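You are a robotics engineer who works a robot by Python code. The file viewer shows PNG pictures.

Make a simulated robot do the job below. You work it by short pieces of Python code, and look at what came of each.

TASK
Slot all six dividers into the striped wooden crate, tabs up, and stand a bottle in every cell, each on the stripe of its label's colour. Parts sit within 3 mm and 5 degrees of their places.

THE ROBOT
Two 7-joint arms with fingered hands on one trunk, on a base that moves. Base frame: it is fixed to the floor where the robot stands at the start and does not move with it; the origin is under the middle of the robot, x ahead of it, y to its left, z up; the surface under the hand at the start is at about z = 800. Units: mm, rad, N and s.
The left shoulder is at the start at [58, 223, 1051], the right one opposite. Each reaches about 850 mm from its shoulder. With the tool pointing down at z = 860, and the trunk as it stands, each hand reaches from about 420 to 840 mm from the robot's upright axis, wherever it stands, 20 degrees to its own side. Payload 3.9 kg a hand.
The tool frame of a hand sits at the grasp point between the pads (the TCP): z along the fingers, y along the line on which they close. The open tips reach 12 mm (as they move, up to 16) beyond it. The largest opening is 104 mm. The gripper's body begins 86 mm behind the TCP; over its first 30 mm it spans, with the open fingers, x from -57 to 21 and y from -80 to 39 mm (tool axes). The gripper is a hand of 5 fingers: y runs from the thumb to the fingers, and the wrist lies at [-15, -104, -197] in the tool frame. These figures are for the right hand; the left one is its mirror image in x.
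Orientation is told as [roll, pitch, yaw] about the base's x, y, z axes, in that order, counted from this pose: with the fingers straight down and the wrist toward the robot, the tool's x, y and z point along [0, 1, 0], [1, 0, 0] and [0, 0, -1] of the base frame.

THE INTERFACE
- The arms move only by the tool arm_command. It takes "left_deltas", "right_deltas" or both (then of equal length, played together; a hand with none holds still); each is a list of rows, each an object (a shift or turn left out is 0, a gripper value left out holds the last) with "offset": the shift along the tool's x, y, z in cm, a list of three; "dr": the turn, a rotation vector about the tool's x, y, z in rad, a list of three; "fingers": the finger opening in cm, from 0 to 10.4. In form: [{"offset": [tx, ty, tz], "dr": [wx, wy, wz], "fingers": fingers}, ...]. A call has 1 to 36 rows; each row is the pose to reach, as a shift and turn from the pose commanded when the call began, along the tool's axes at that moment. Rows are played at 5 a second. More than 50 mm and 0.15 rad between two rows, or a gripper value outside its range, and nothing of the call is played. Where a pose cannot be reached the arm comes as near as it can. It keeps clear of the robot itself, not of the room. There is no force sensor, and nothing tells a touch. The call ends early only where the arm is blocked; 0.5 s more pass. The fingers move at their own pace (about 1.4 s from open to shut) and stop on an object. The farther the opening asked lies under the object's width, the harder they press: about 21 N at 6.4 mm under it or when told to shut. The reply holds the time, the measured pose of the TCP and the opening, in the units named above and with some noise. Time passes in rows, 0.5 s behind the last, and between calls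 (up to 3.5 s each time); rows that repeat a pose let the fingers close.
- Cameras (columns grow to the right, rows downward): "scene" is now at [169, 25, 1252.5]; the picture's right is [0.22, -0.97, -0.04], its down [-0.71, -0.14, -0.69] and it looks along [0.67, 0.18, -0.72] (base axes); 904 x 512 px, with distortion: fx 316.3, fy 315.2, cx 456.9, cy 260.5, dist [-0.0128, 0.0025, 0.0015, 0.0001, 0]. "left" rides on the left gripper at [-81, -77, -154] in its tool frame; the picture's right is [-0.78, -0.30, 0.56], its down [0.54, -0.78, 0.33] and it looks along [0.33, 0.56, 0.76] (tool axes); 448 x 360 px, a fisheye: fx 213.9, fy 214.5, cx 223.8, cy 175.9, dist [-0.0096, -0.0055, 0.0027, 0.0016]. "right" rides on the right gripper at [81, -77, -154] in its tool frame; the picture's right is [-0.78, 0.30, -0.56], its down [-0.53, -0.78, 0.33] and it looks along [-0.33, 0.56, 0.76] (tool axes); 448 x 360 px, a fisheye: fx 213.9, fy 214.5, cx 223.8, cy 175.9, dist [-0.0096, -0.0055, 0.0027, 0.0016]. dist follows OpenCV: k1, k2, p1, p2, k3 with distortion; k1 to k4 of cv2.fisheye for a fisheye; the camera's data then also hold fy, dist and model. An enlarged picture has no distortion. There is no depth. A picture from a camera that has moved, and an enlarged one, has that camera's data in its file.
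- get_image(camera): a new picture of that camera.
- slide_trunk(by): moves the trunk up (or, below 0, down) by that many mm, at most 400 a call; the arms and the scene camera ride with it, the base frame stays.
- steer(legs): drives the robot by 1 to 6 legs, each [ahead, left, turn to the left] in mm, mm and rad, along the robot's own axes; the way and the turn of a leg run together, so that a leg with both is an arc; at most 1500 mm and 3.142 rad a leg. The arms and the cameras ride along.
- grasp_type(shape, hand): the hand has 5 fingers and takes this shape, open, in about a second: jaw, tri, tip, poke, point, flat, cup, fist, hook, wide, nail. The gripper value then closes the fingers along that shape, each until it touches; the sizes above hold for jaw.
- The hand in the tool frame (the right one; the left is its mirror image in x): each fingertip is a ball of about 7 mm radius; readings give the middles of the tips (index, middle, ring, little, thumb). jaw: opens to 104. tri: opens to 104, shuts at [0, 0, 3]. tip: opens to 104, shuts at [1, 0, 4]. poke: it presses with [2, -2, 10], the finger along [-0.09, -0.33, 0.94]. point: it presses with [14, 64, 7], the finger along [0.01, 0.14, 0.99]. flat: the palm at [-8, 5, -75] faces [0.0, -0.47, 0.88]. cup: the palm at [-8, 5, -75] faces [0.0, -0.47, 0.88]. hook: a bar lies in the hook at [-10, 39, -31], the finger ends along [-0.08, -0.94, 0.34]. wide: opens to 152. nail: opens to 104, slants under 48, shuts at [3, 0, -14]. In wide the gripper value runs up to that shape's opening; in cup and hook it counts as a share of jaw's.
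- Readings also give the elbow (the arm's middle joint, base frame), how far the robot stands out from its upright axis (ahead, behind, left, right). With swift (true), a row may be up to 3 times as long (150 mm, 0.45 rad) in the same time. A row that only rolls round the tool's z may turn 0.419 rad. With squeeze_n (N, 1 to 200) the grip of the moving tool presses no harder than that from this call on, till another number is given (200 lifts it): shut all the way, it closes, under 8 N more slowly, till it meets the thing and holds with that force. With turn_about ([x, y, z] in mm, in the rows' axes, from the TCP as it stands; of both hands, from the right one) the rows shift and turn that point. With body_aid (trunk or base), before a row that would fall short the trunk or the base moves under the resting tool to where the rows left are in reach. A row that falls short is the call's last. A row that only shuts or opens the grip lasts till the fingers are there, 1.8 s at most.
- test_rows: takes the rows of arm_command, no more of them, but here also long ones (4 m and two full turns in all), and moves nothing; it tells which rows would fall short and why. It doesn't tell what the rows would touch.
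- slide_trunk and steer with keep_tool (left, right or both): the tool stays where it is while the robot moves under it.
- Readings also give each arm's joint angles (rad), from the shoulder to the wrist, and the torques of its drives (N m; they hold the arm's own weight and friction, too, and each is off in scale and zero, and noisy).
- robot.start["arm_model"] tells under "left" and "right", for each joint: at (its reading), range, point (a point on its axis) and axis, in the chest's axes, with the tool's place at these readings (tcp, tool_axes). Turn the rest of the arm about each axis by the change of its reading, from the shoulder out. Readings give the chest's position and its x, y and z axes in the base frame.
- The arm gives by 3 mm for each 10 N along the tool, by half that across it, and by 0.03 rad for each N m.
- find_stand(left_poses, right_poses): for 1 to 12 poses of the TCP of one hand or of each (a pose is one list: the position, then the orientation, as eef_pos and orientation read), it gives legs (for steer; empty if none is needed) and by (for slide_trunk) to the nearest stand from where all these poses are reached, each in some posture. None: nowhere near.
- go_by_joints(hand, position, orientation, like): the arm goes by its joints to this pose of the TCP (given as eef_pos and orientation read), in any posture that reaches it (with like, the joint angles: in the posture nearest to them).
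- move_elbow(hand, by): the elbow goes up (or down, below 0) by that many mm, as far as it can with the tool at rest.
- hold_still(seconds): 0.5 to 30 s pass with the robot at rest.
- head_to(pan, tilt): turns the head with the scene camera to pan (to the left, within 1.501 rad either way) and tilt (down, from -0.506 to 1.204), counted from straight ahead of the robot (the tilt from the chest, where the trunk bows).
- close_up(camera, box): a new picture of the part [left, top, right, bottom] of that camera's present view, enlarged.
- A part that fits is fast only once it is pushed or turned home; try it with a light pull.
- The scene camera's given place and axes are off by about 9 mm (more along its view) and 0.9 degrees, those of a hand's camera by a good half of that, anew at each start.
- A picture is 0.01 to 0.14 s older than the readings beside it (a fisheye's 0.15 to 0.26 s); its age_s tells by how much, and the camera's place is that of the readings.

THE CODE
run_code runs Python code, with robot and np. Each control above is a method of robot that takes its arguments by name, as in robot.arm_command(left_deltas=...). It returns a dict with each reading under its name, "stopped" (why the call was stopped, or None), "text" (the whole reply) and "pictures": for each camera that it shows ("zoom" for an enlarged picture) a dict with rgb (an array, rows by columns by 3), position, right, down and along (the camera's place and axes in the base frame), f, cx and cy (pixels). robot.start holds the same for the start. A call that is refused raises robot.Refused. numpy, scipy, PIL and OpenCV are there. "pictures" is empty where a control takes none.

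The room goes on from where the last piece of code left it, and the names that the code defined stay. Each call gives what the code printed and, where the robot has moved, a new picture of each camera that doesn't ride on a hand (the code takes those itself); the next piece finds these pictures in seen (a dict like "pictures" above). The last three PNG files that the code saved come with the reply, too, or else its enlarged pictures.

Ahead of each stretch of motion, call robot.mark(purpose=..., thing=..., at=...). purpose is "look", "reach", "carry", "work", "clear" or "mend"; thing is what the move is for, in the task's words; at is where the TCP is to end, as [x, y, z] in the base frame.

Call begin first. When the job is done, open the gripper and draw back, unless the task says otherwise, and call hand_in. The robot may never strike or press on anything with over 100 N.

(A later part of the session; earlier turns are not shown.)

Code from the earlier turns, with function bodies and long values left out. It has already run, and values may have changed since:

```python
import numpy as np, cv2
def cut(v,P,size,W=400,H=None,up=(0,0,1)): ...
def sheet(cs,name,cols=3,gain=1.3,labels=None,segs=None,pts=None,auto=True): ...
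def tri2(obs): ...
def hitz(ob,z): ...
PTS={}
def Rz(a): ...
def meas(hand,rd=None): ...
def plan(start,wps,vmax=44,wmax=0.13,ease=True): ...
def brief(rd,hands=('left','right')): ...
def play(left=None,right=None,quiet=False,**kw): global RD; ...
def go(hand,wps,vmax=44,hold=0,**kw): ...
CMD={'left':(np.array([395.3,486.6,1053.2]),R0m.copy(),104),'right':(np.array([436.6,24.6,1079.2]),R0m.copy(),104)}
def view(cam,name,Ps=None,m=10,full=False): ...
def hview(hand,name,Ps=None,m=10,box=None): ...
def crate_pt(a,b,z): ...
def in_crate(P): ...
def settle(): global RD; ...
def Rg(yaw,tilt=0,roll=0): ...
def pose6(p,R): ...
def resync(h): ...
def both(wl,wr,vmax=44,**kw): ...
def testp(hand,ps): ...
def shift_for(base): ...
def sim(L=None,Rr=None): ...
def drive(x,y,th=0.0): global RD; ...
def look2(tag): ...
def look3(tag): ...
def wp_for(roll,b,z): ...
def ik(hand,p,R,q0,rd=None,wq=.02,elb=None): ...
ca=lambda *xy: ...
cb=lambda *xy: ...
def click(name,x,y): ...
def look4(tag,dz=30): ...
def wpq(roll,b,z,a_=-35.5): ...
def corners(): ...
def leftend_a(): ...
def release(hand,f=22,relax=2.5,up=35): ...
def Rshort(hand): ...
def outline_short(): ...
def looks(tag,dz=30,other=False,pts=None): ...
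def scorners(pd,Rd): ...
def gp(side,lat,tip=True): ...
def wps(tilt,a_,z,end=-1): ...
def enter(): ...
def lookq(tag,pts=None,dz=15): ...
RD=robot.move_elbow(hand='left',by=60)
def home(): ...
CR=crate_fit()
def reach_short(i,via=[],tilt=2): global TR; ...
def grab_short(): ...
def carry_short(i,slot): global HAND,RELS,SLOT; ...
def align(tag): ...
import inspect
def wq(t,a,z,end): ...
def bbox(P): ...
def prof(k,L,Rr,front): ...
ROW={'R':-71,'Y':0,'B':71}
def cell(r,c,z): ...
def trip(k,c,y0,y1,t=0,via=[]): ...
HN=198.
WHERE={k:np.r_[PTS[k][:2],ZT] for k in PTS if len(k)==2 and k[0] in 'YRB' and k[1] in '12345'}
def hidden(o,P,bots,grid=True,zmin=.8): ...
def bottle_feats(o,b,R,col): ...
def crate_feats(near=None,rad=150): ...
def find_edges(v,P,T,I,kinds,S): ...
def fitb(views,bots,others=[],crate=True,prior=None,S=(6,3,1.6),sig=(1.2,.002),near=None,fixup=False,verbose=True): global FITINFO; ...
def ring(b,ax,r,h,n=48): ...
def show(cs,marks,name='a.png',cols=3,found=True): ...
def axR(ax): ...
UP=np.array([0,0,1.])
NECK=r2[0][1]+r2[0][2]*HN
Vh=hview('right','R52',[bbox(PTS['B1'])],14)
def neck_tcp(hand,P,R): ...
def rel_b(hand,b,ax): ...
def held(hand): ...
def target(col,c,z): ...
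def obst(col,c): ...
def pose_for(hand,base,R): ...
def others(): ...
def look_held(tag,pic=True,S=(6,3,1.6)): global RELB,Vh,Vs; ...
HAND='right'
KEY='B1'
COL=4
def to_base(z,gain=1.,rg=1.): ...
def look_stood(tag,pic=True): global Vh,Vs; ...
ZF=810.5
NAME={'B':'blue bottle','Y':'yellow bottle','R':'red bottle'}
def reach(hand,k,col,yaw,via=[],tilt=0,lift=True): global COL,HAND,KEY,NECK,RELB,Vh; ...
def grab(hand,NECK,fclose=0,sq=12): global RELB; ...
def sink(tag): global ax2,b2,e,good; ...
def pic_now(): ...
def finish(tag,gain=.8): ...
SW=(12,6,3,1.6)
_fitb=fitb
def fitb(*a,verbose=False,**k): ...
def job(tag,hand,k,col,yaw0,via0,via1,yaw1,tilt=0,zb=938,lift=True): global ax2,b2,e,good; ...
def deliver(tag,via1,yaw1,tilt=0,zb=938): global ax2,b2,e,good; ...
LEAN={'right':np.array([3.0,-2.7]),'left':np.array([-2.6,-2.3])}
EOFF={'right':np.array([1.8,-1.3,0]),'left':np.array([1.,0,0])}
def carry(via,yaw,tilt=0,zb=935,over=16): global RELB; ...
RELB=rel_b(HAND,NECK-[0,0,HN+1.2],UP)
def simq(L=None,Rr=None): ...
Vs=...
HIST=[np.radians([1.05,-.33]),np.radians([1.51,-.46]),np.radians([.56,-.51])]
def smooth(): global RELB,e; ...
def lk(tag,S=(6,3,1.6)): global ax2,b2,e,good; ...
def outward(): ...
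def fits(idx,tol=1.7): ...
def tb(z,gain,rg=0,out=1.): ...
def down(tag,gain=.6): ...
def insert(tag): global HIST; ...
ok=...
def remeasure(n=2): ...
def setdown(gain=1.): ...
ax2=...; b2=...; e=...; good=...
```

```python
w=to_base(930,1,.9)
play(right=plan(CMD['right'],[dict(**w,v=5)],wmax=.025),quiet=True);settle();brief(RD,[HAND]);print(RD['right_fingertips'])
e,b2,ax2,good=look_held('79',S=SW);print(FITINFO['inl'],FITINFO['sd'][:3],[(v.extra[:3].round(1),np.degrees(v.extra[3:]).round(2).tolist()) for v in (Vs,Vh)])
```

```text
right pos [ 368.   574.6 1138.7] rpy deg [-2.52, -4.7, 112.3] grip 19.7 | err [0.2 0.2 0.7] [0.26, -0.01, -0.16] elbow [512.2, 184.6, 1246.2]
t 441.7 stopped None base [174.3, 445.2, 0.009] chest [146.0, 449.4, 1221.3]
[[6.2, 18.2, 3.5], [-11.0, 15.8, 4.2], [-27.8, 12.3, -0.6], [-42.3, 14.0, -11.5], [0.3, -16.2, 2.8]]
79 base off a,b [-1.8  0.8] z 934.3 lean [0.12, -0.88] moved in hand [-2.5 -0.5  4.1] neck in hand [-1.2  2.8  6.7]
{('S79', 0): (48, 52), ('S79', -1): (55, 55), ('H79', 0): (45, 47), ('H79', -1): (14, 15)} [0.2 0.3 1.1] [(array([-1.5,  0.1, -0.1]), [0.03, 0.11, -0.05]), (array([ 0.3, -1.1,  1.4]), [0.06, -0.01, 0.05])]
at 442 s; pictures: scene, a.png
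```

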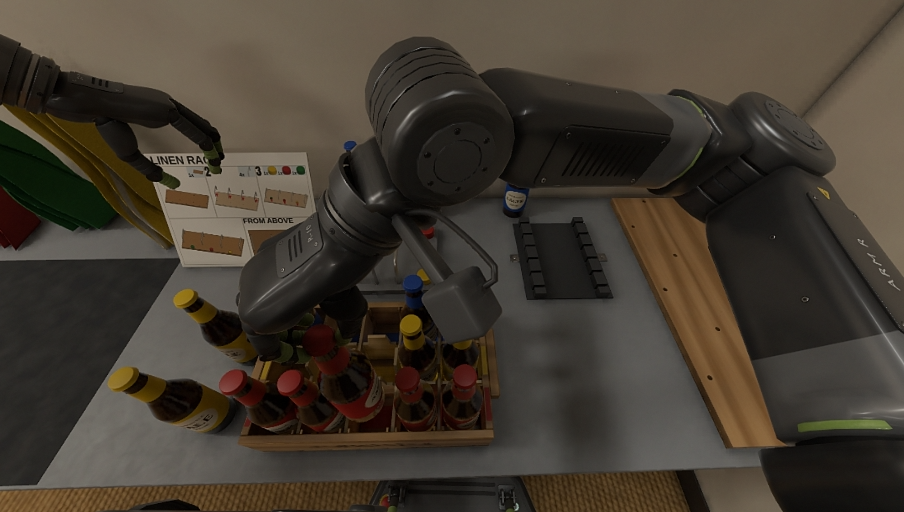

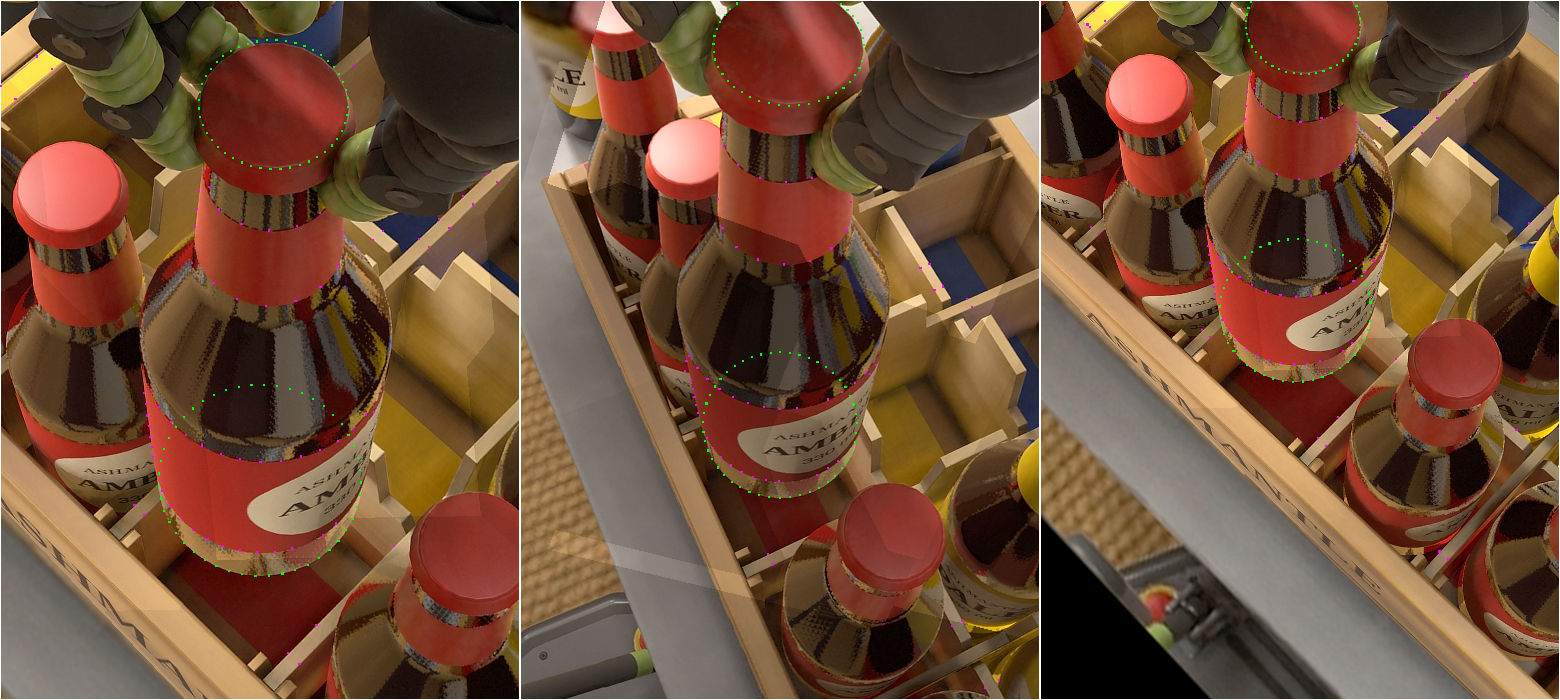

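```python
src=inspect.getsource(_fitb)
src=src.replace("def fitb(views,bots,others=[],","def _fitb(views,bots,others=[],refs=[],")
src=src.replace("        def res(x,parts=False):","""            for col,rb in refs:
                f_=bottle_feats(o,rb,np.eye(3),col)
                if f_ is None: continue
                m,T,I=[a_[::2] for a_ in f_];P=rb+m;vis=~hidden(o,P,[s_ for s_ in stand_ if np.hypot(*(s_[0]-rb)[:2])>5]+cur)
                if not vis.any(): continue
                ok,n,X,off=find_edges(v,P[vis],T[vis],I[vis],[col]*vis.sum(),min(S_,3))
                OB.append((vi,-2,P[vis][ok],n[ok]));DR.append((v,X[ok]))
        def res(x,parts=False):""")
src=src.replace("*n).sum(1)/.3)","*n).sum(1)/(.7 if i==-2 else .3))")
exec(src)
def refs_near(T_): return [(k[0],np.r_[WHERE[k][:2],811.3]) for k in WHERE if k!=KEY and WHERE[k][2]>806 and np.hypot(*(WHERE[k]-T_)[:2])<165]
def look_held(tag,pic=True,S=(6,3,1.6)):
    global RELB,Vs,Vh
    b,ax=held(HAND);T_=target(KEY[0],COL,880)
    box=[b+[dx,dy,0]+ax*h for dx in(-38,38) for dy in(-38,38) for h in(0,115)]+[b+[dx,dy,0]+ax*215 for dx in(-20,20) for dy in(-20,20)]
    Vs=view('scene','S'+tag,[box,[crate_pt(a,b_,z) for a in(-112,112) for b_ in(-194,194) for z in(878,886)],[T_+[dx,dy,120] for dx in(-90,90) for dy in(-160,160)]],4)
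    Vh=hview(HAND,'H'+tag,[box,[T_+[dx,dy,dz] for dx in(-100,100) for dy in(-100,100) for dz in(0,60)]],6)
    p,R=meas(HAND)
    r=fitb([Vs,Vh],[(KEY[0],b,ax)],others(),refs=refs_near(T_),near=T_,S=S,sig=(1.6,.002),prior=lambda pb,Rb:np.array([((R.T@(pb+Rb[:,2]*HN-p))[2]-6)/1.5]));_,b2,ax2=r[0]
    RELB=rel_b(HAND,b2,ax2);e=Rz(-CR[2])@(b2-T_)
    print(tag,'base off a,b',e[:2].round(1),'z',b2[2].round(1),'lean',np.degrees(ax2[:2]).round(2).tolist(),'moved in hand',(b2-b).round(1),'neck in hand',(RELB[0]+RELB[1]*HN).round(1))
    if pic: show([cut(Vs,b2+[0,0,95],130,520,700),cut(Vh,b2+[0,0,70],170,520,700),cut(Vs,T_,230,520,700)],[ring(b2,ax2,30.3,1),ring(b2,ax2,14,212.6)])
    good=sum(v[0] for k,v in FITINFO['inl'].items() if k[1]==0)>=38 and FITINFO['sd'][:2].max()<.9
    return e,b2,ax2,good
def look_stood(tag,pic=True):
    global Vs,Vh
    T_=target(KEY[0],COL,811.3);b=T_;ax=UP
    box=[b+[dx,dy,h] for dx in(-38,38) for dy in(-38,38) for h in(60,115)]+[b+[dx,dy,215] for dx in(-20,20) for dy in(-20,20)]
    Vs=view('scene','S'+tag,[box,[crate_pt(a,b_,z) for a in(-112,112) for b_ in(-194,194) for z in(878,886)],[T_+[dx,dy,190] for dx in(-90,90) for dy in(-160,160)]],4)
    Vh=hview(HAND,'H'+tag,[box,[T_+[dx,dy,dz] for dx in(-100,100) for dy in(-100,100) for dz in(70,130)]],6)
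    r=fitb([Vs,Vh],[(KEY[0],b,ax)],others(),refs=refs_near(T_),near=T_,S=(4,2.5,1.6),sig=(1.6,.002),prior=lambda p,R:np.r_[R[:2,2]/.001,(p[2]-811.3)/.6]);_,b2,ax2=r[0]
    e=in_crate(b2)[:2]-[ROW[KEY[0]],(COL-2)*71];WHERE[KEY]=b2
    print(tag,KEY,'stands off its nominal place by a,b',e.round(1),'z',b2[2].round(1),'lean',np.degrees(ax2[:2]).round(2).tolist())
    return e
e,b2,ax2,good=look_held('80',pic=False);print(FITINFO['inl'],FITINFO['sd'][:3])
ok=insert('80')
if ok: ok=finish('80f');b2=WHERE[KEY];ax2=UP
print(ok);pic_now()
```

```text
80 base off a,b [-1.8  0.8] z 933.7 lean [0.05, -0.89] moved in hand [-0.   0.1 -0.6] neck in hand [-0.9  2.9  7.4]
{('S80', 0): (46, 50), ('S80', -1): (51, 51), ('S80', -2): (20, 20), ('H80', 0): (46, 48), ('H80', -1): (20, 21), ('H80', -2): (12, 12)} [0.1 0.2 0.8]
80d base off a,b [-4.2 -0.6] z 883.6 lean [0.83, -0.57] moved in hand [-3.3  0.5  0.6] neck in hand [-1.   4.7  6.9]
   mean base off [-2.8 -0.2]
80a base off a,b [-3.6 -0.3] z 870.6 lean [0.65, -0.77] moved in hand [-0.8 -2.  -0. ] neck in hand [-0.1  2.7  6.7]
   mean base off [-3.2 -0.4]
right pos [ 371.2  574.1 1018.3] rpy deg [-2.52, -4.7, 112.3] grip 19.6 | err [-0.2 -0.2 -0.9] [0.26, -0.01, -0.16] elbow [508.6, 173.8, 1175.2]
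t 448.2 stopped None base [174.3, 445.2, 0.009] chest [145.5, 448.5, 1221.1]
[[6.2, 18.2, 3.5], [-11.0, 15.8, 4.2], [-27.8, 12.3, -0.6], [-42.3, 14.0, -11.5], [0.3, -15.8, 3.0]]
80b base off a,b [-0.1 -0. ] z 814.8 lean [0.57, -0.71] moved in hand [0.8 0.8 0.9] neck in hand [-1.4  3.2  5.9]
   mean base off [-0.5 -0.1]
open 41.2 [[5.8, 26.2, 3.7], [-10.6, 28.3, 4.1], [-28.4, 28.1, -0.1], [-43.2, 29.9, -12.3], [-0.1, -27.8, 3.4]]
80f R5 stands off its nominal place by a,b [-0.8  0.5] z 811.2 lean [-0.01, 0.17]
True
at 452 s; pictures: scene, a.png
```

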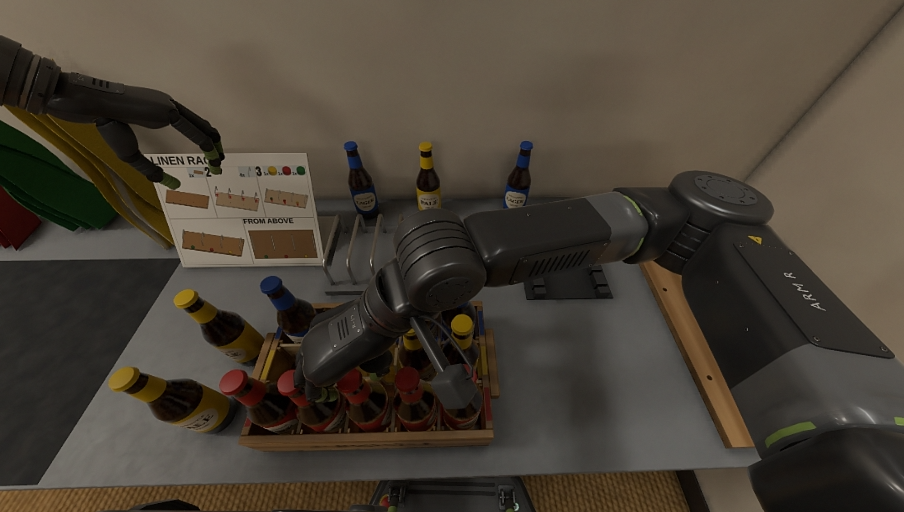

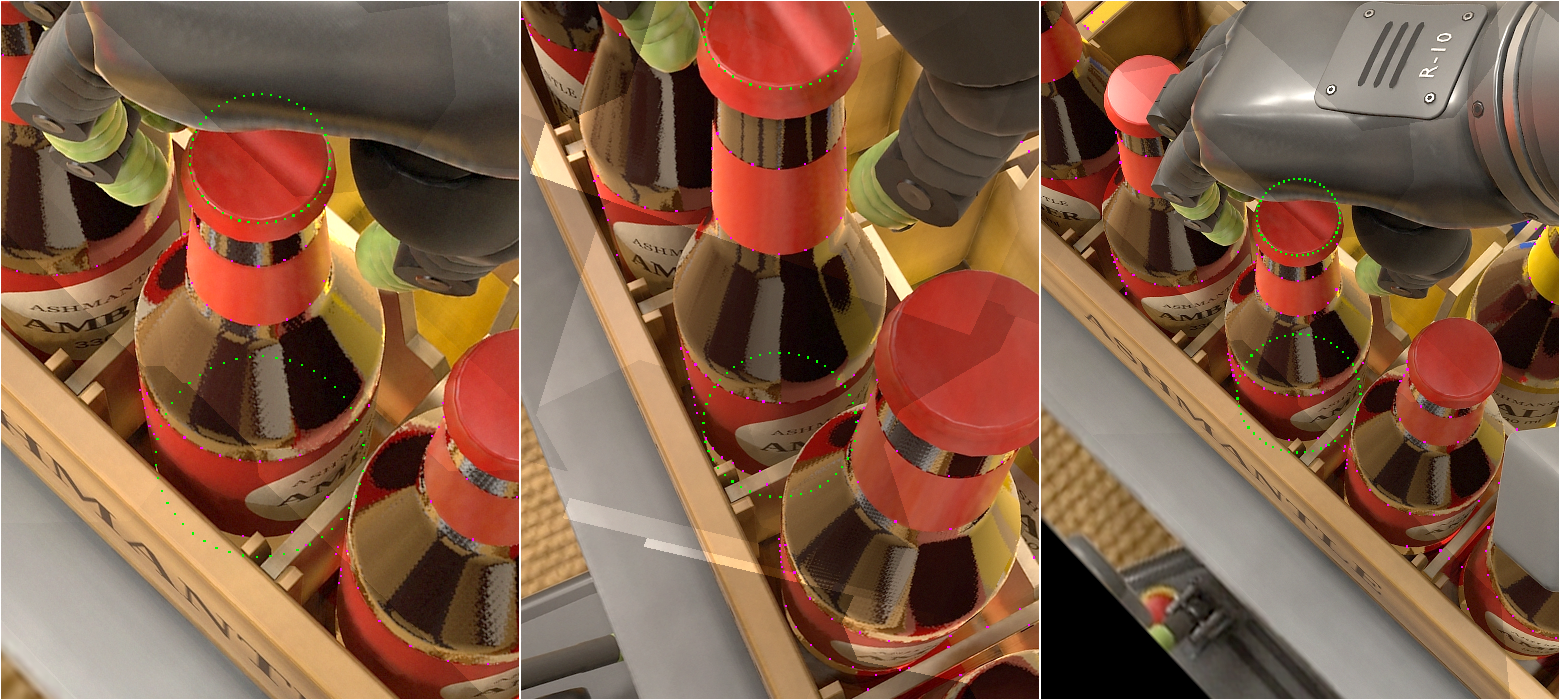

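```python
LEAN['right']=np.array([3.0,5-3.8])
print(job('81','right','B5',2,7,[dict(p=[600,500,1095],R=Rg(60,5),r=100)],lambda c:[dict(p=c+[-3,0,85],v=24,r=45),dict(p=[760,420,1145],R=Rg(25,5),r=90),dict(p=[585,595,1146],R=Rg(52,4),r=50)],60,tilt=5,zb=940))
```

```text
right 22 every row is in reach
right pos [ 913.2  300.9 1032.2] rpy deg [0.17, -4.87, 7.1] grip 44.0 | err [ 0.6  0.1 -1. ] [0.15, 0.15, 0.12] elbow [510.6, 163.2, 1209.0]
t 456.9 stopped None base [174.3, 445.2, 0.009] chest [147.5, 447.4, 1222.8]
[1.534, 0.246, -1.421, 0.661, 1.194, -0.918, 0.37]
B5 seen by the hand at [-0.6  0.5 -0.6] [ 0.1 -0.1] {('PB5', 0): (52, 53)}
offset [0.2 0.4 0.8] 44.0 [506.3, 163.7, 1198.0]
gripped 18.6 [-0.1  0.3  0.9] [[5.8, 17.1, 5.0], [-11.2, 17.2, 4.8], [-28.2, 11.2, 0.2], [-42.1, 13.4, -13.5], [0.2, -16.7, 1.9]]
right 20 every row is in reach
gaps to other bottles [161, 158, 145, 125, 110, 106, 108, 117, 133, 127, 98, 74, 57, 45, 29, 14, 10, 8]
right pos [ 511.   586.4 1129. ] rpy deg [-2.98, -3.72, 60.28] grip 18.7 | err [ 1.8  0.6 -0.2] [0.09, -0.03, 0.17] elbow [509.1, 185.8, 1278.7]
t 466.1 stopped None base [174.3, 445.2, 0.009] chest [146.0, 448.4, 1221.3]
[[7.3, 16.4, 4.3], [-11.2, 17.2, 4.8], [-28.2, 11.2, 0.2], [-42.1, 13.4, -13.5], [0.3, -17.5, 2.9]] [1.747, 0.185, -1.389, 1.962, 1.264, -1.222, 0.808]
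81 base off a,b [-2.7  1.9] z 923.8 lean [1.34, -0.64] moved in hand [-6.   2.3 -1.9] neck in hand [-1.8  2.2  7.5]
{('S81', 0): (51, 51), ('S81', -1): (79, 80), ('S81', -2): (23, 23), ('H81', 0): (32, 50), ('H81', -1): (33, 37), ('H81', -2): (3, 4)}
81c0 base off a,b [ 3.  -1.3] z 917.0 lean [-0.97, 0.18] moved in hand [ 2.4 -2.5  2. ] neck in hand [-0.5  1.   5.3]
   mean base off [ 3.  -1.3]
81d base off a,b [-2.2  0.6] z 884.7 lean [0.02, -0.49] moved in hand [-3.9  0.9  2.8] neck in hand [-1.  -0.2  2.4]
   mean base off [-0.6 -0.6]
81a base off a,b [-0.3  0.8] z 867.5 lean [0.17, -0.11] moved in hand [ 0.1  1.  -2.8] neck in hand [-2.2  1.7  5.4]
   mean base off [1.2 0.9]
right pos [ 507.8  587.8 1018.7] rpy deg [-4.01, -4.01, 60.22] grip 19.9 | err [ 0.1  0.8 -0.7] [0.31, -0.06, 0.05] elbow [510.8, 187.1, 1214.4]
t 473.3 stopped None base [174.3, 445.2, 0.009] chest [145.9, 447.9, 1224.6]
[[5.0, 16.4, 4.2], [-11.2, 17.2, 4.8], [-28.2, 11.2, 0.2], [-42.1, 13.4, -13.5], [-0.1, -16.5, 1.4]]
81b base off a,b [-1.1  0.8] z 815.2 lean [0.19, -0.25] moved in hand [-0.7  0.2 -0.4] neck in hand [-3.   1.8  5.9]
   mean base off [-0.9  0.9]
open 40.8 [[6.8, 27.7, 4.2], [-10.3, 27.1, 3.8], [-28.0, 28.3, 0.5], [-42.5, 30.0, -12.3], [0.4, -27.7, 2.4]]
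81f B5 stands off its nominal place by a,b [-0.6  0. ] z 811.6 lean [0.03, 0.0]
True
at 477 s; pictures: scene, a.png
```

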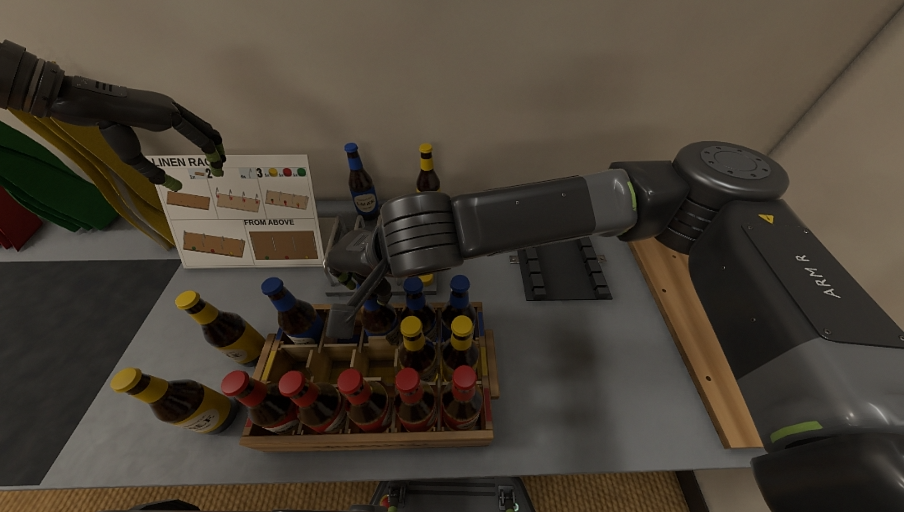

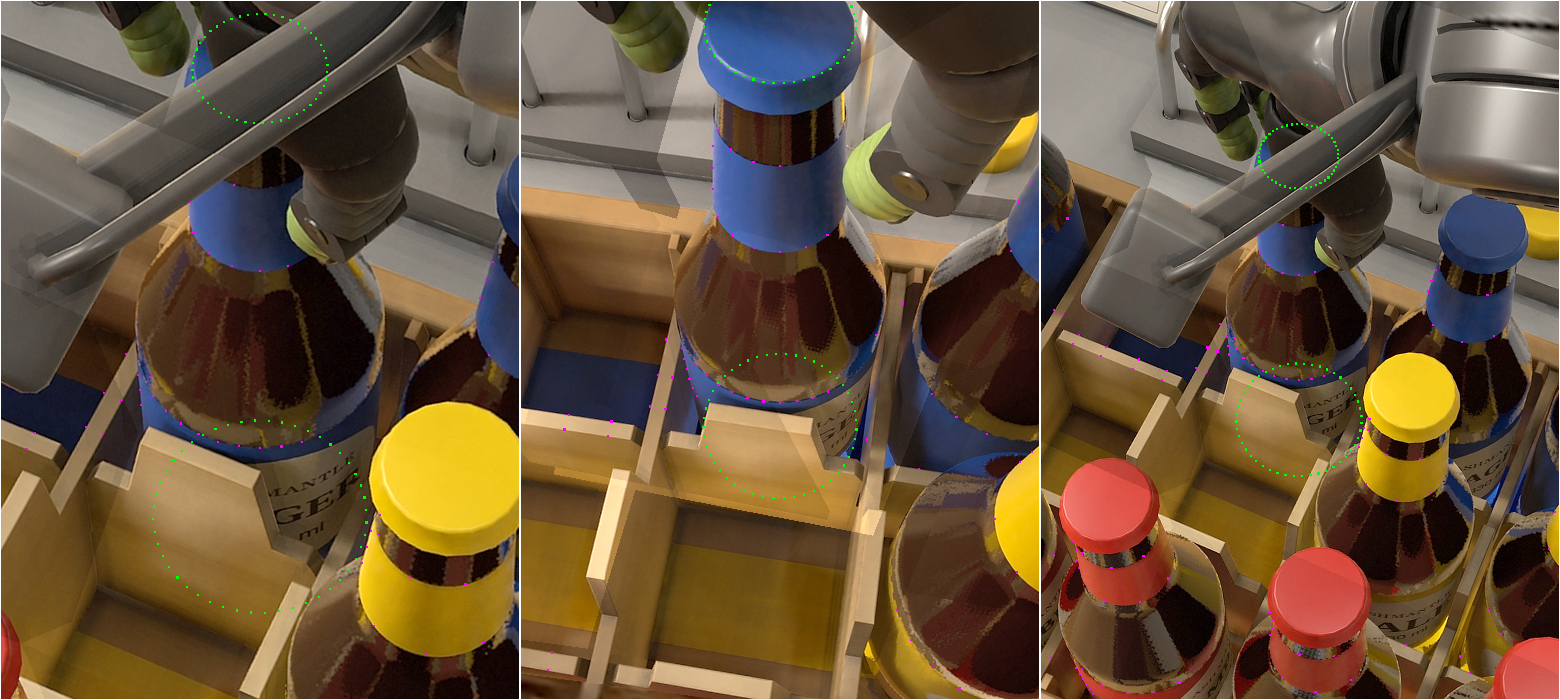

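```python
c=CMD['right'][0]
robot.mark(purpose='clear',thing='blue bottle',at=[520,270,1100])
go('right',[dict(p=c+[0,0,72],v=20,r=36),dict(p=[520,270,1100],R=Rg(45,2),f=44)])
LEAN['left']=np.array([-2.8,-2.8]);EOFF['left']=np.array([0.,0,0])
if reach('left','Y4',2,-48,[],0,lift=False) and grab('left',NECK):
    c=CMD['left'][0]
    y_=lambda b,z: crate_pt(0,b,z)
    if carry([dict(p=c+[-4,0,160],v=30,r=40),dict(p=y_(215,1168),R=Rg(-62,1),r=25,v=30),dict(p=y_(70,1168),R=Rg(-80,2),r=20,v=30)],-87,0,zb=963,over=36):
        e,b2,ax2,good=look_held('82',S=SW);print(FITINFO['inl'],FITINFO['sd'][:3],[(v.extra[:3].round(1),np.degrees(v.extra[3:]).round(2).tolist()) for v in (Vs,Vh)])
```

```text
right pos [ 519.8  271.2 1099.6] rpy deg [0.06, -2.01, 44.86] grip 42.2 | err [-0.2  1.2 -0.4] [0.04, 0.04, -0.14] elbow [309.8, -82.8, 1235.2]
t 480.0 stopped None base [174.3, 445.2, 0.009] chest [143.3, 444.9, 1228.4]
left 7 every row is in reach
left pos [ 479.6  854.6 1033.5] rpy deg [0.17, 0.17, -47.9] grip 42.2 | err [ 0.5 -1.4  0. ] [0.24, -0.01, 0.1] elbow [123.8, 992.1, 1238.4]
t 483.1 stopped None base [174.3, 445.2, 0.009] chest [144.0, 446.1, 1230.1]
[1.447, 1.81, -1.459, 2.051, 1.997, -1.025, -0.723]
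Y4 seen by the hand at [ 1.3 -0.8 -0.4] [-0.  -0.1] {('PY4', 0): (50, 53)}
offset [ 1.  -0.  -0.3] 42.2 [126.1, 991.7, 1240.0]
gripped 22.5 [ 0.3 -1.9  0.1] [[-5.6, 18.2, 3.9], [10.7, 17.8, 4.3], [27.9, 13.7, -0.1], [43.2, 15.1, -12.0], [-1.0, -16.6, 1.8]]
left 18 every row is in reach
gaps to other bottles [42, 41, 40, 47, 45, 39, 43, 31, 18, 17, 24, 18, 28, 21, 18, 16]
left pos [ 437.8  582.8 1147.2] rpy deg [3.15, -2.58, -86.86] grip 18.8 | err [ 0.6 -3.  -1. ] [0.31, -0.23, 0.2] elbow [326.9, 961.5, 1242.4]
t 491.6 stopped None base [174.3, 445.2, 0.009] chest [144.1, 446.2, 1227.4]
[[-5.9, 15.9, 4.0], [12.2, 17.9, 4.8], [27.6, 12.0, 0.2], [43.9, 14.3, -12.5], [0.2, -16.7, 1.3]] [1.614, 1.157, -1.141, 2.361, 2.054, -1.197, -0.284]
82 base off a,b [-1.7  0.9] z 943.1 lean [0.57, -0.78] moved in hand [-2.9  3.4 -1.6] neck in hand [3.  0.2 6.3]
{('S82', 0): (44, 48), ('S82', -1): (70, 72), ('S82', -2): (23, 23), ('H82', 0): (47, 52), ('H82', -1): (38, 41), ('H82', -2): (21, 23)} [0.2 0.1 0.4] [(array([-1.7,  1.1, -0.7]), [0.11, 0.16, -0.03]), (array([ 1.4,  1.5, -0.2]), [0.03, 0.22, -0.06])]
at 492 s; pictures: scene, a.png
```

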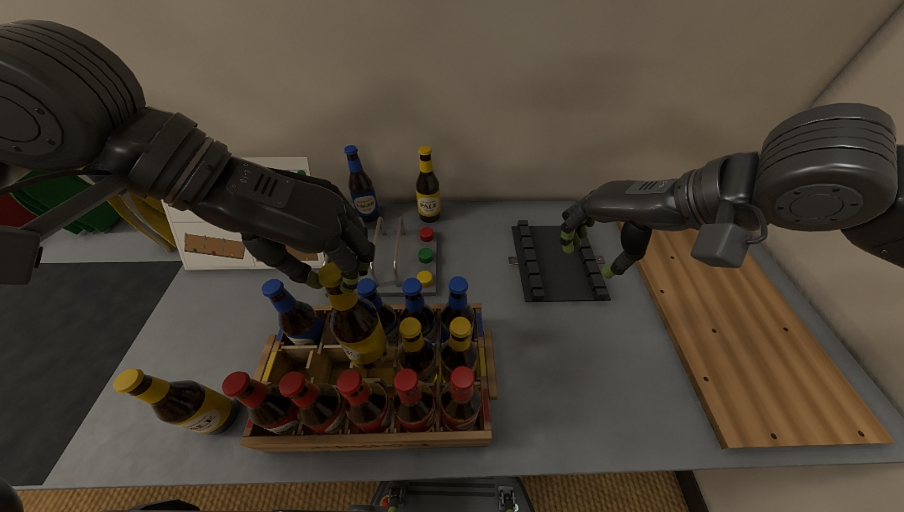

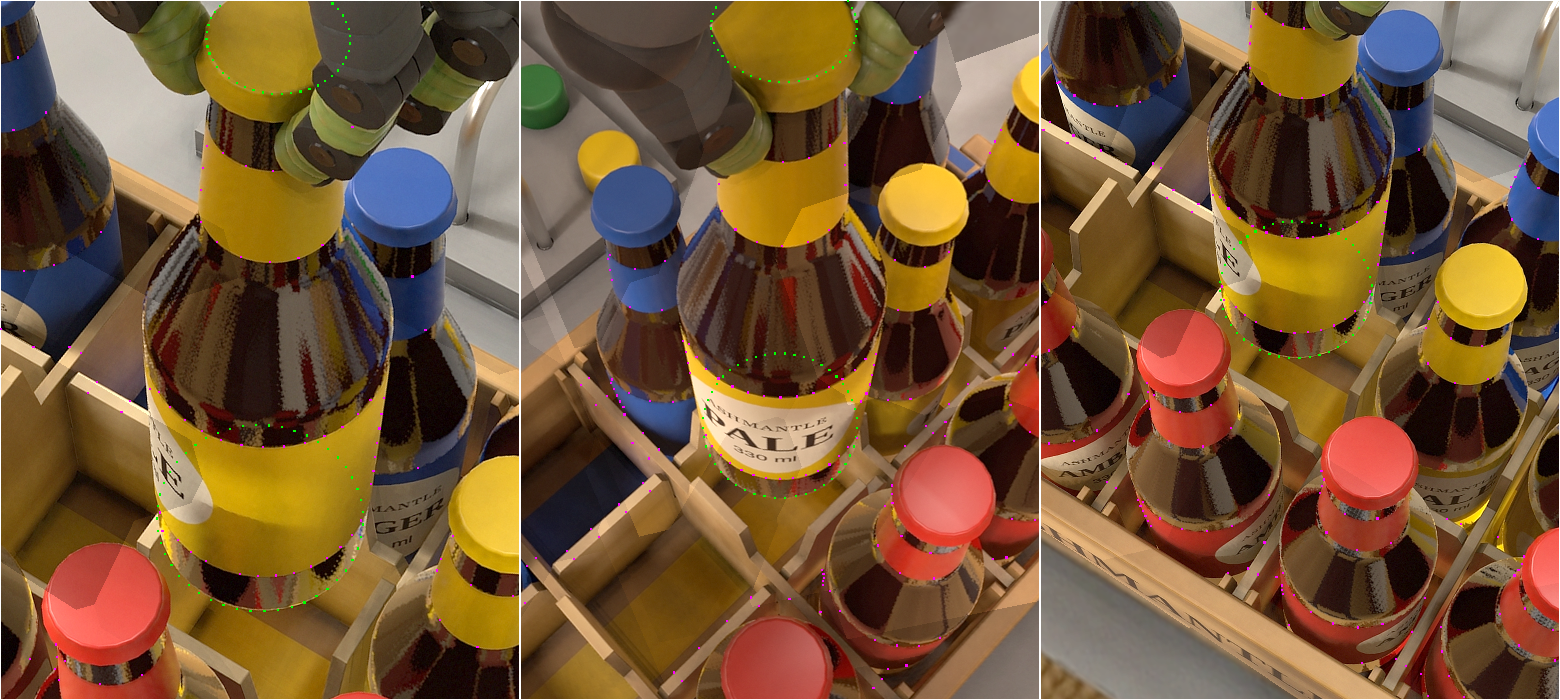

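```python
c=CMD['left'];r=simq([(c[0]+[2,0,-60],c[1]),(c[0]+[2,0,-137],c[1])],None);print(r)
if 'every row' in r:
    ok=insert('83')
    if ok: ok=finish('83f');b2=WHERE[KEY];ax2=UP
    print(ok);pic_now()
```

```text
every row is in reach
83c0 base off a,b [ 0.5 -0.9] z 913.5 lean [0.5, -0.37] moved in hand [ 0.4 -1.8 -0.9] neck in hand [3.2 0.5 7.2]
   mean base off [ 0.4 -0.2]
83d base off a,b [-1.5 -1. ] z 884.8 lean [0.88, -0.2] moved in hand [-0.8 -0.6  1.8] neck in hand [ 3.3 -0.1  5.3]
   mean base off [-0.6 -0.2]
83a base off a,b [ 1.2 -2.5] z 868.5 lean [0.28, 0.41] moved in hand [ 1.7 -1.3 -0.1] neck in hand [ 3.6 -1.5  5.3]
   mean base off [ 0.3 -0.9]
left pos [ 439.4  583.7 1020.7] rpy deg [3.15, -2.58, -86.97] grip 20.2 | err [ 1.1 -2.3 -0.8] [0.31, -0.23, 0.09] elbow [305.7, 970.8, 1199.2]
t 499.8 stopped None base [174.3, 445.2, 0.009] chest [144.1, 446.2, 1227.1]
[[-5.9, 16.3, 3.7], [11.2, 16.8, 3.9], [27.6, 12.0, 0.2], [43.9, 14.3, -12.5], [-1.7, -16.7, 3.3]]
83b base off a,b [ 0.2 -2.3] z 816.3 lean [0.36, 0.39] moved in hand [-0.7 -3.5 -1.2] neck in hand [2.7 0.1 6.6]
   mean base off [-0.3 -1.6]
open 42.8 [[-6.0, 26.9, 2.1], [10.8, 26.8, 3.2], [28.7, 27.7, 0.3], [42.6, 30.1, -12.4], [-0.1, -29.0, 2.4]]
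83f Y4 stands off its nominal place by a,b [-0.4  1.4] z 811.5 lean [0.01, 0.01]
True
at 503 s; pictures: scene, a.png
```

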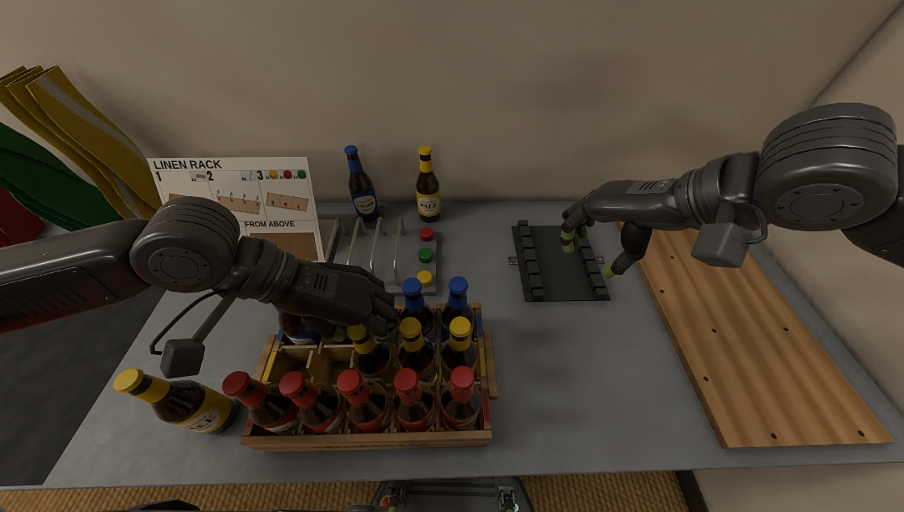

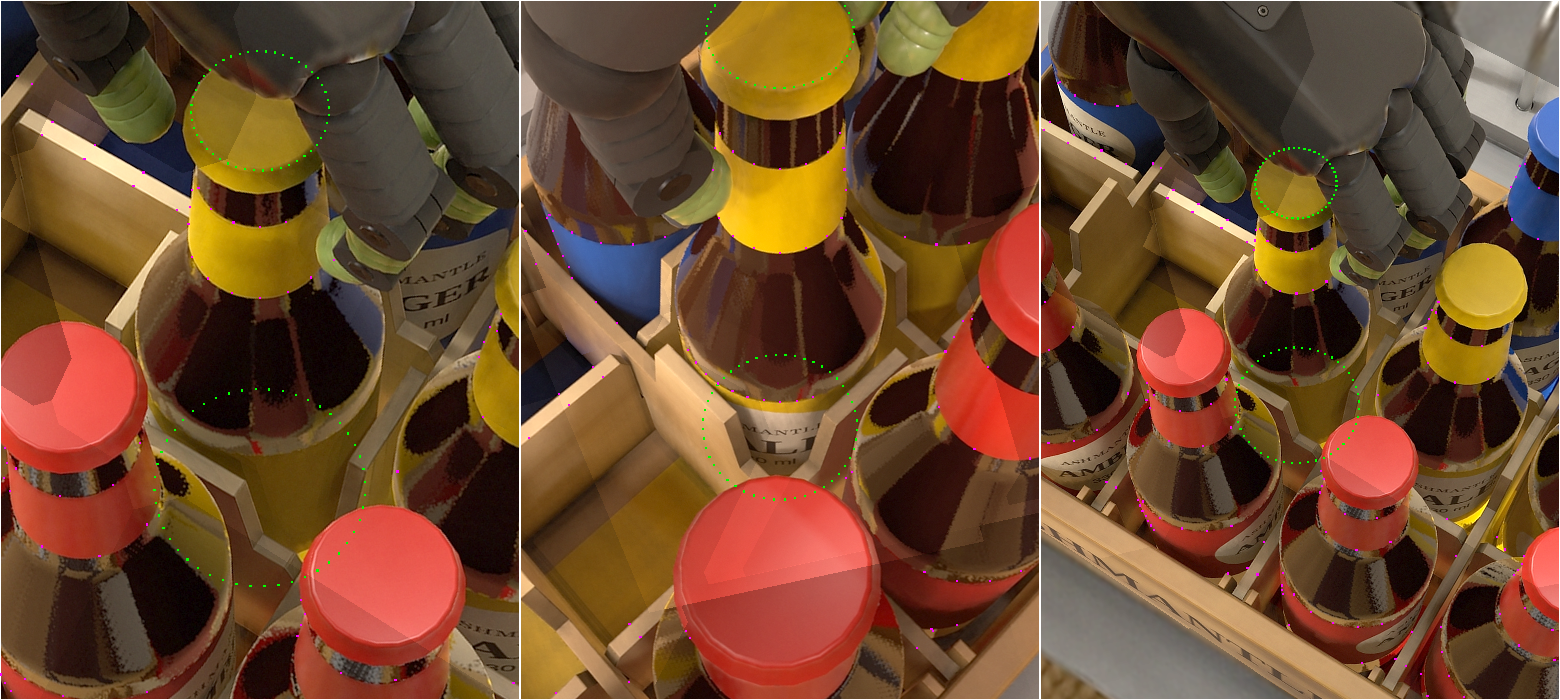

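```python
LEAN['left']=np.array([-3.2,5-3.5]);EOFF['left']=np.array([-.3,1.5,0])
def deliver(tag,via1,yaw1,tilt=0,zb=938,zh=926):
    global e,b2,ax2,good
    if not carry(via1(CMD[HAND][0]),yaw1,tilt,zb=zb,over=zh-obst(KEY[0],COL)): print('CARRY FAILED');return False
    e,b2,ax2,good=look_held(tag,pic=False,S=SW);print(FITINFO['inl'])
    ok=np.abs(e[:2]).max()<9 and insert(tag)
    if ok:
        ok=finish(tag+'f');b2=WHERE[KEY];ax2=UP
    else: print('INSERT STOPPED',FITINFO['inl'],FITINFO['sd'][:3])
    pic_now();return ok
if reach('left','Y3',3,-11,[dict(p=[640,570,1092],R=Rg(-45,5),r=80)],5) and grab('left',NECK):
    print(deliver('84',lambda c:[dict(p=c+[-8,2,140],v=26,r=38),dict(p=crate_pt(200,71,1166),R=Rg(-48,4),r=60),dict(p=crate_pt(71,71,1168),R=Rg(-75,4),r=20,v=28)],-87,5,zb=963,zh=944))
```

```text
left 18 every row is in reach
left pos [ 895.3  528.3 1030.3] rpy deg [0.11, -4.98, -11.0] grip 44.4 | err [ 0.4 -2.3 -2.9] [0.11, -0.01, 0.01] elbow [506.1, 703.5, 1211.4]
t 508.3 stopped None base [174.3, 445.2, 0.009] chest [146.8, 444.5, 1230.3]
[1.515, 0.168, -1.435, 0.721, 1.141, -0.923, 0.443]
Y3 seen by the hand at [ 0.5  0.4 -1. ] [-0.  -0.2] {('PY3', 0): (48, 50)}
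offset [-0.8 -0.9  2. ] 44.4 [507.7, 705.2, 1197.0]
gripped 23.4 [1.4 1.9 0.6] [[-6.4, 18.2, 3.0], [11.6, 19.0, 4.9], [28.4, 14.2, -0.4], [43.1, 15.6, -12.1], [1.0, -15.7, 2.6]]
left 24 every row is in reach
gaps to other bottles [122, 122, 121, 123, 121, 114, 115, 125, 142, 140, 111, 82, 64, 45, 29, 18, 15, 23, 21, 19, 16, 14]
left pos [ 436.7  656.1 1146.1] rpy deg [3.38, -3.27, -87.03] grip 21.0 | err [ 0.3 -2.8 -0.9] [0.29, 0.0, 0.22] elbow [253.7, 985.9, 1231.5]
t 518.6 stopped None base [174.3, 445.2, 0.009] chest [144.1, 444.4, 1226.7]
[[-5.9, 19.0, 4.4], [11.6, 19.0, 4.9], [28.4, 14.2, -0.4], [43.1, 15.6, -12.1], [-0.2, -15.9, 2.6]] [1.48, 1.4, -1.016, 2.307, 2.204, -1.29, -0.578]
84 base off a,b [-1.9 -3.1] z 941.9 lean [1.02, 0.3] moved in hand [-1.9 -2.5 -1.2] neck in hand [1.8 2.8 6.6]
{('S84', 0): (33, 45), ('S84', -1): (61, 61), ('S84', -2): (23, 23), ('H84', 0): (46, 49), ('H84', -1): (50, 50), ('H84', -2): (15, 15)}
84c0 base off a,b [ 2.4 -0.6] z 914.4 lean [0.42, 0.69] moved in hand [ 1.8  0.5 -0.4] neck in hand [1.6 0.9 6.8]
   mean base off [1.4 0.1]
84d base off a,b [ 2.4 -2. ] z 884.1 lean [-0.04, 0.7] moved in hand [ 3.5 -1.6  0.9] neck in hand [2.5 1.9 6. ]
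   mean base off [ 0.7 -1.4]
84a base off a,b [ 0.3 -2.3] z 868.3 lean [0.61, 1.16] moved in hand [-1.1 -1.7 -1.5] neck in hand [1.8 1.4 7.4]
   mean base off [ 1.3 -1.3]
left pos [ 436.1  659.8 1021. ] rpy deg [3.38, -3.27, -87.03] grip 20.5 | err [ 0.9 -3.2 -0.6] [0.29, 0.0, 0.22] elbow [223.6, 996.7, 1217.9]
t 526.4 stopped None base [174.3, 445.2, 0.009] chest [144.0, 444.5, 1226.7]
[[-6.1, 17.6, 4.5], [11.6, 19.0, 4.9], [28.4, 14.2, -0.4], [43.1, 15.6, -12.1], [0.6, -15.1, 3.1]]
84b base off a,b [-1.3  0.6] z 816.8 lean [0.78, 0.95] moved in hand [-1.4  0.6  1. ] neck in hand [2.1 0.5 6.4]
   mean base off [-0.1  0.6]
open 41.2 [[-6.0, 26.2, 3.9], [12.1, 26.5, 3.6], [27.6, 28.0, -0.1], [43.4, 30.7, -11.9], [0.2, -28.8, 3.0]]
84f Y3 stands off its nominal place by a,b [-0.7  0.2] z 811.3 lean [-0.02, 0.07]
True
at 530 s; pictures: scene, a.png
```

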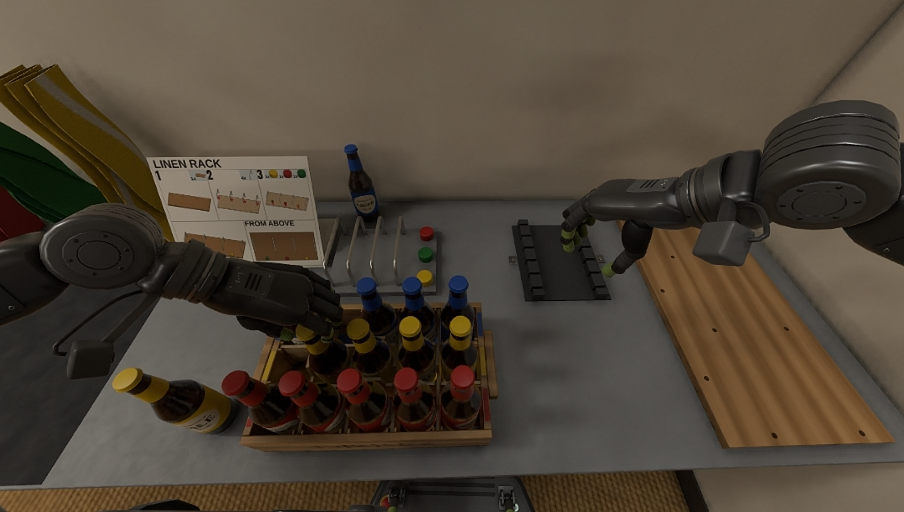

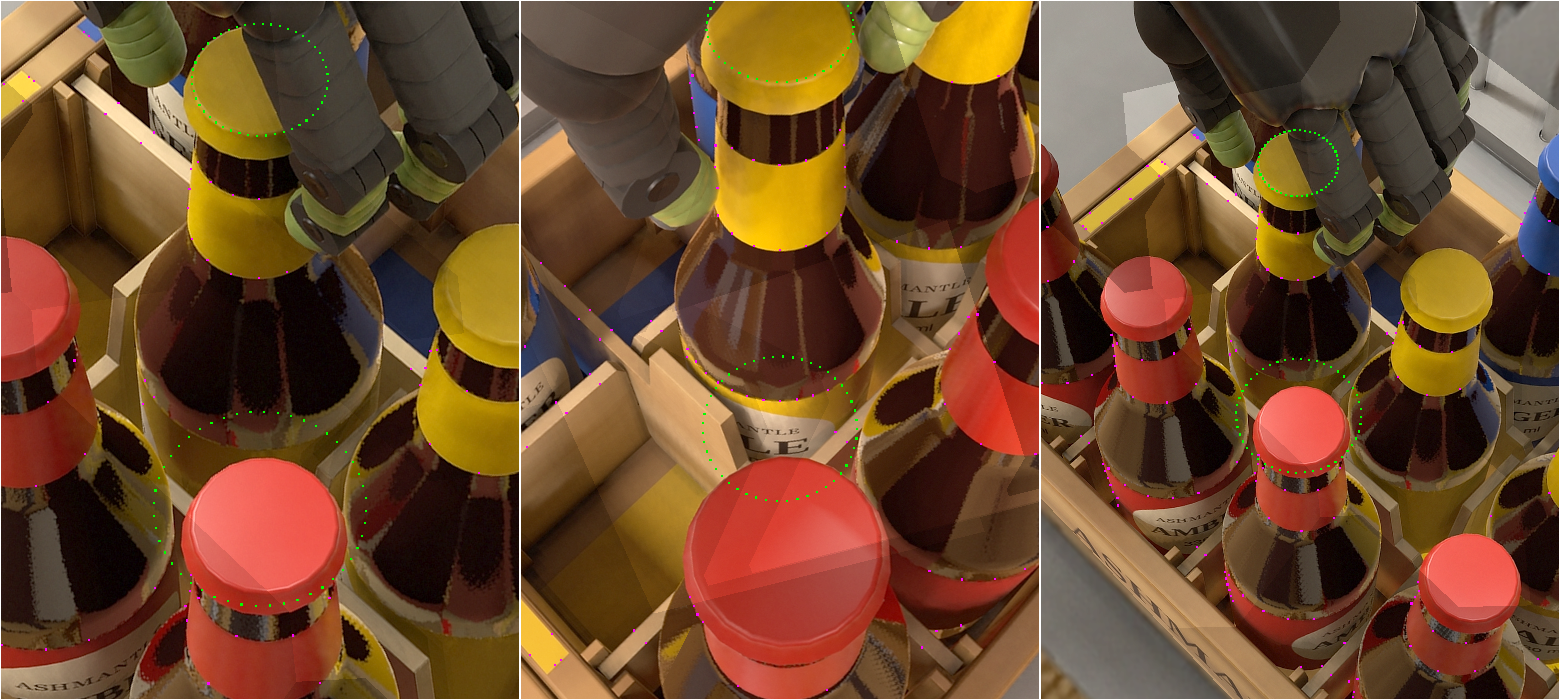

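```python
print([k for k in PTS]); 
for k in PTS:
    if 'sign' in k.lower() or k.lower().startswith('s'): print(k,PTS[k])
V1=view('scene','S85',[[np.array([x,y,z]) for x in(680,960) for y in(660,800) for z in(800,1030)]],4)
V2=hview('right','R85',[[np.array([x,y,z]) for x in(680,960) for y in(660,800) for z in(800,1030)]],4)
sheet([cut(V1,[820,740,910],330,780),cut(V2,[820,740,910],380,780)],'a.png',cols=2,pts=[WHERE['B4'],WHERE['B4']+[0,0,212.6]])
```

```text
['cr_Rb_bi', 'cr_Rb_bo', 'cr_Rr_fi', 'cr_Rr_fo', 'L1_tab_fl', 'L1_tab_fr', 'L1_tab_br', 'D1_l', 'D2_l', 'D3_l', 'D4_l', 'D1_tl', 'D4_tl', 'D4_tr', 'D2_tl', 'D2_tr', 'D3_tl', 'D3_tr', 'knobG', 'knobR', 'B1', 'B2', 'R3', 'R1', 'Y2', 'Y1', 'R2', 'h0', 'h1', 'h2', 'h5', 'h6', 'cr_Lr_fi', 'cr_Lr_fo', 'cr_Lr_bi', 'cr_Lr_bo', 'cr_Ly_fi', 'cr_Ly_bi', 'cr_Lb_fi', 'L1_l_f', 'B3', 'cr_Rb_fi', 'cr_Rb_fo', 'cr_Rr_bi', 'cr_Rr_bo', 'cr_Lb_bi', 'cr_Ry_fo', 'cr_Ry_fi', 'Y3', 'R4', 'B4', 'B5', 'Y4', 'Y5', 'R5', 'D1_tr', 'tipI1', 'tipM1', 'hubI1', 'hubT1', 'hubP1', 'L1_r_f', 'L1_r_b', 'L1_bot_f', 'L1_botc_f', 'L1_s1_ol', 'L1_s1_or', 'L1_s1_bl', 'L1_s1_br', 'L1_s2_or', 'L1_s2_ol', 'L1_tb_r', 'cr_Ry_bo', 'cr_Ry_bi', 'cr_Ly_fo', 'H1_-2.5_176.3_0', 'H1_-2.5_111.8_0', 'H1_-2.5_99.8_0', 'H1_-2.5_102.8_-36', 'H1_-2.5_176.3_-66', 'H1_-2.5_-176.3_0', 'H1_2.5_-176.3_0', 'H1_-2.5_-176.3_-66', 'H1_-2.5_-15_30', 'H1_-2.5_-20_0', 'H1_-2.5_32.2_-36', 'cr_Ly_bo', 'cr_Lb_bo', 'H2_-2.5_176.3_0', 'H2_-2.5_111.8_0', 'H2_-2.5_99.8_0', 'H2_-2.5_-176.3_0', 'H2_2.5_-176.3_0', 'D1_r', 'D2_r', 'D3_r', 'L2_n', 'D4_r', 'tipI2', 'tipM2', 'L2_tab_ff', 'L2_tb_f', 'L2_f', 'cr_Lb_fo']
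at 530 s; pictures: a.png
```

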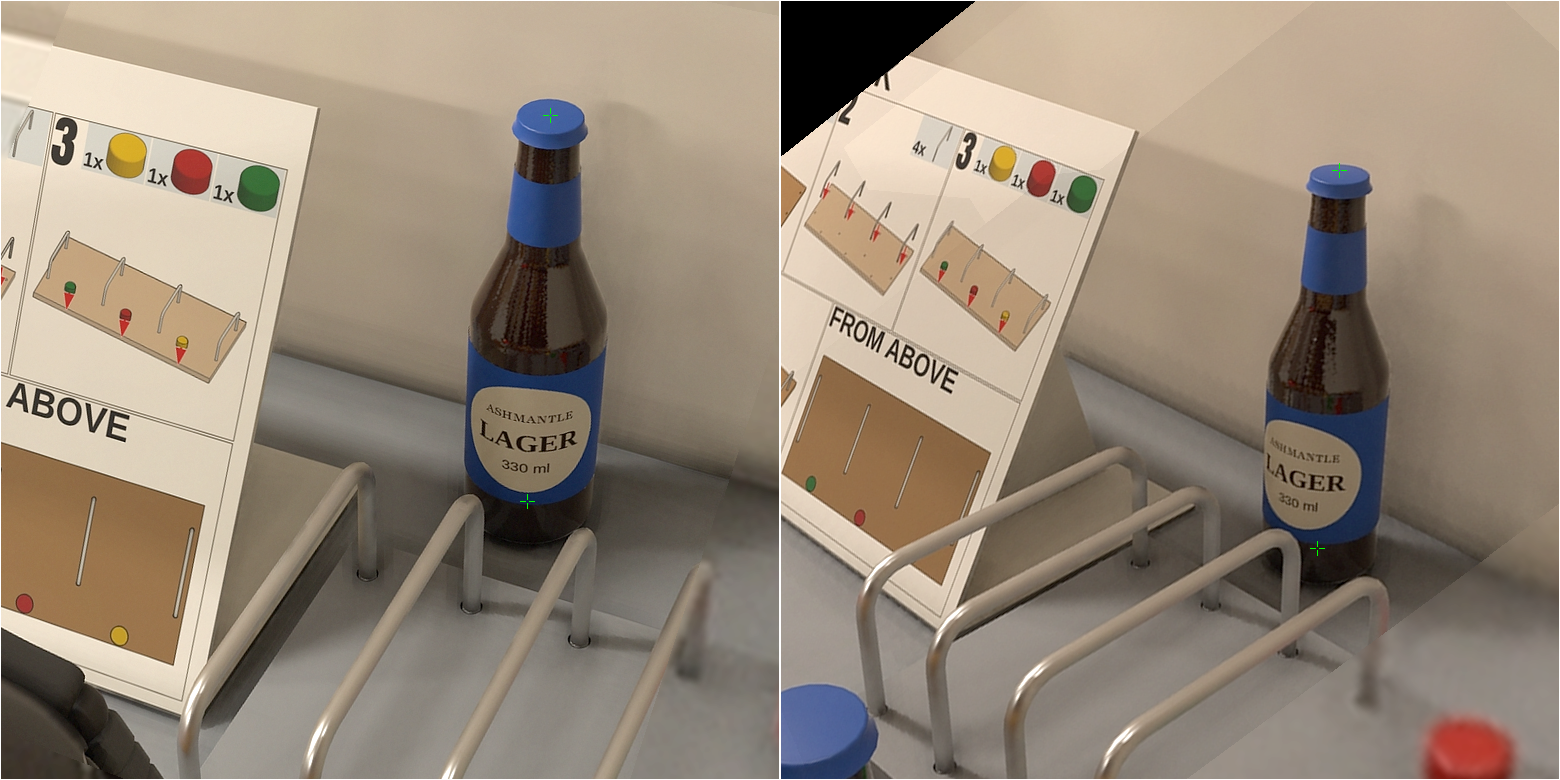

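```python
for n,a_,b_ in [('sign top',(318,107),(1136,130)),('hoop1 back top',(362,464),(1128,448)),('hoop2 back top',(470,496),(1200,486)),('hoop3 back top',(584,530),(1282,530)),('hoop1 foot',(367,577),(1140,565)),('hoop2 foot',(470,610),(1210,607)),('cap',(550,114),(1339,174))]:
    print(n,tri2([click('a.png',*a_),click('a.png',*b_)]))
print(hitz(click('a.png',180,715),802),hitz(click('a.png',1195,512),803))
```

```text
sign top (array([ 833.9,  779.5, 1029. ]), array([0.6, 0.6]))
hoop1 back top (array([793.5, 740. , 888.2]), array([0.7, 0.7]))
hoop2 back top (array([795.6, 690.8, 888.7]), array([0.6, 0.6]))
hoop3 back top (array([799.7, 641.6, 887.1]), array([0.5, 0.5]))
hoop1 foot (array([802.1, 742.6, 813.9]), array([0.4, 0.4]))
hoop2 foot (array([804.8, 692.8, 813.7]), array([0.2, 0.2]))
cap (array([ 895.7,  705.4, 1012.8]), array([0.9, 0.9]))
[703.5 780.5 802. ] [867.3 772.8 803. ]
at 530 s; pictures: none, as the robot has not moved
```

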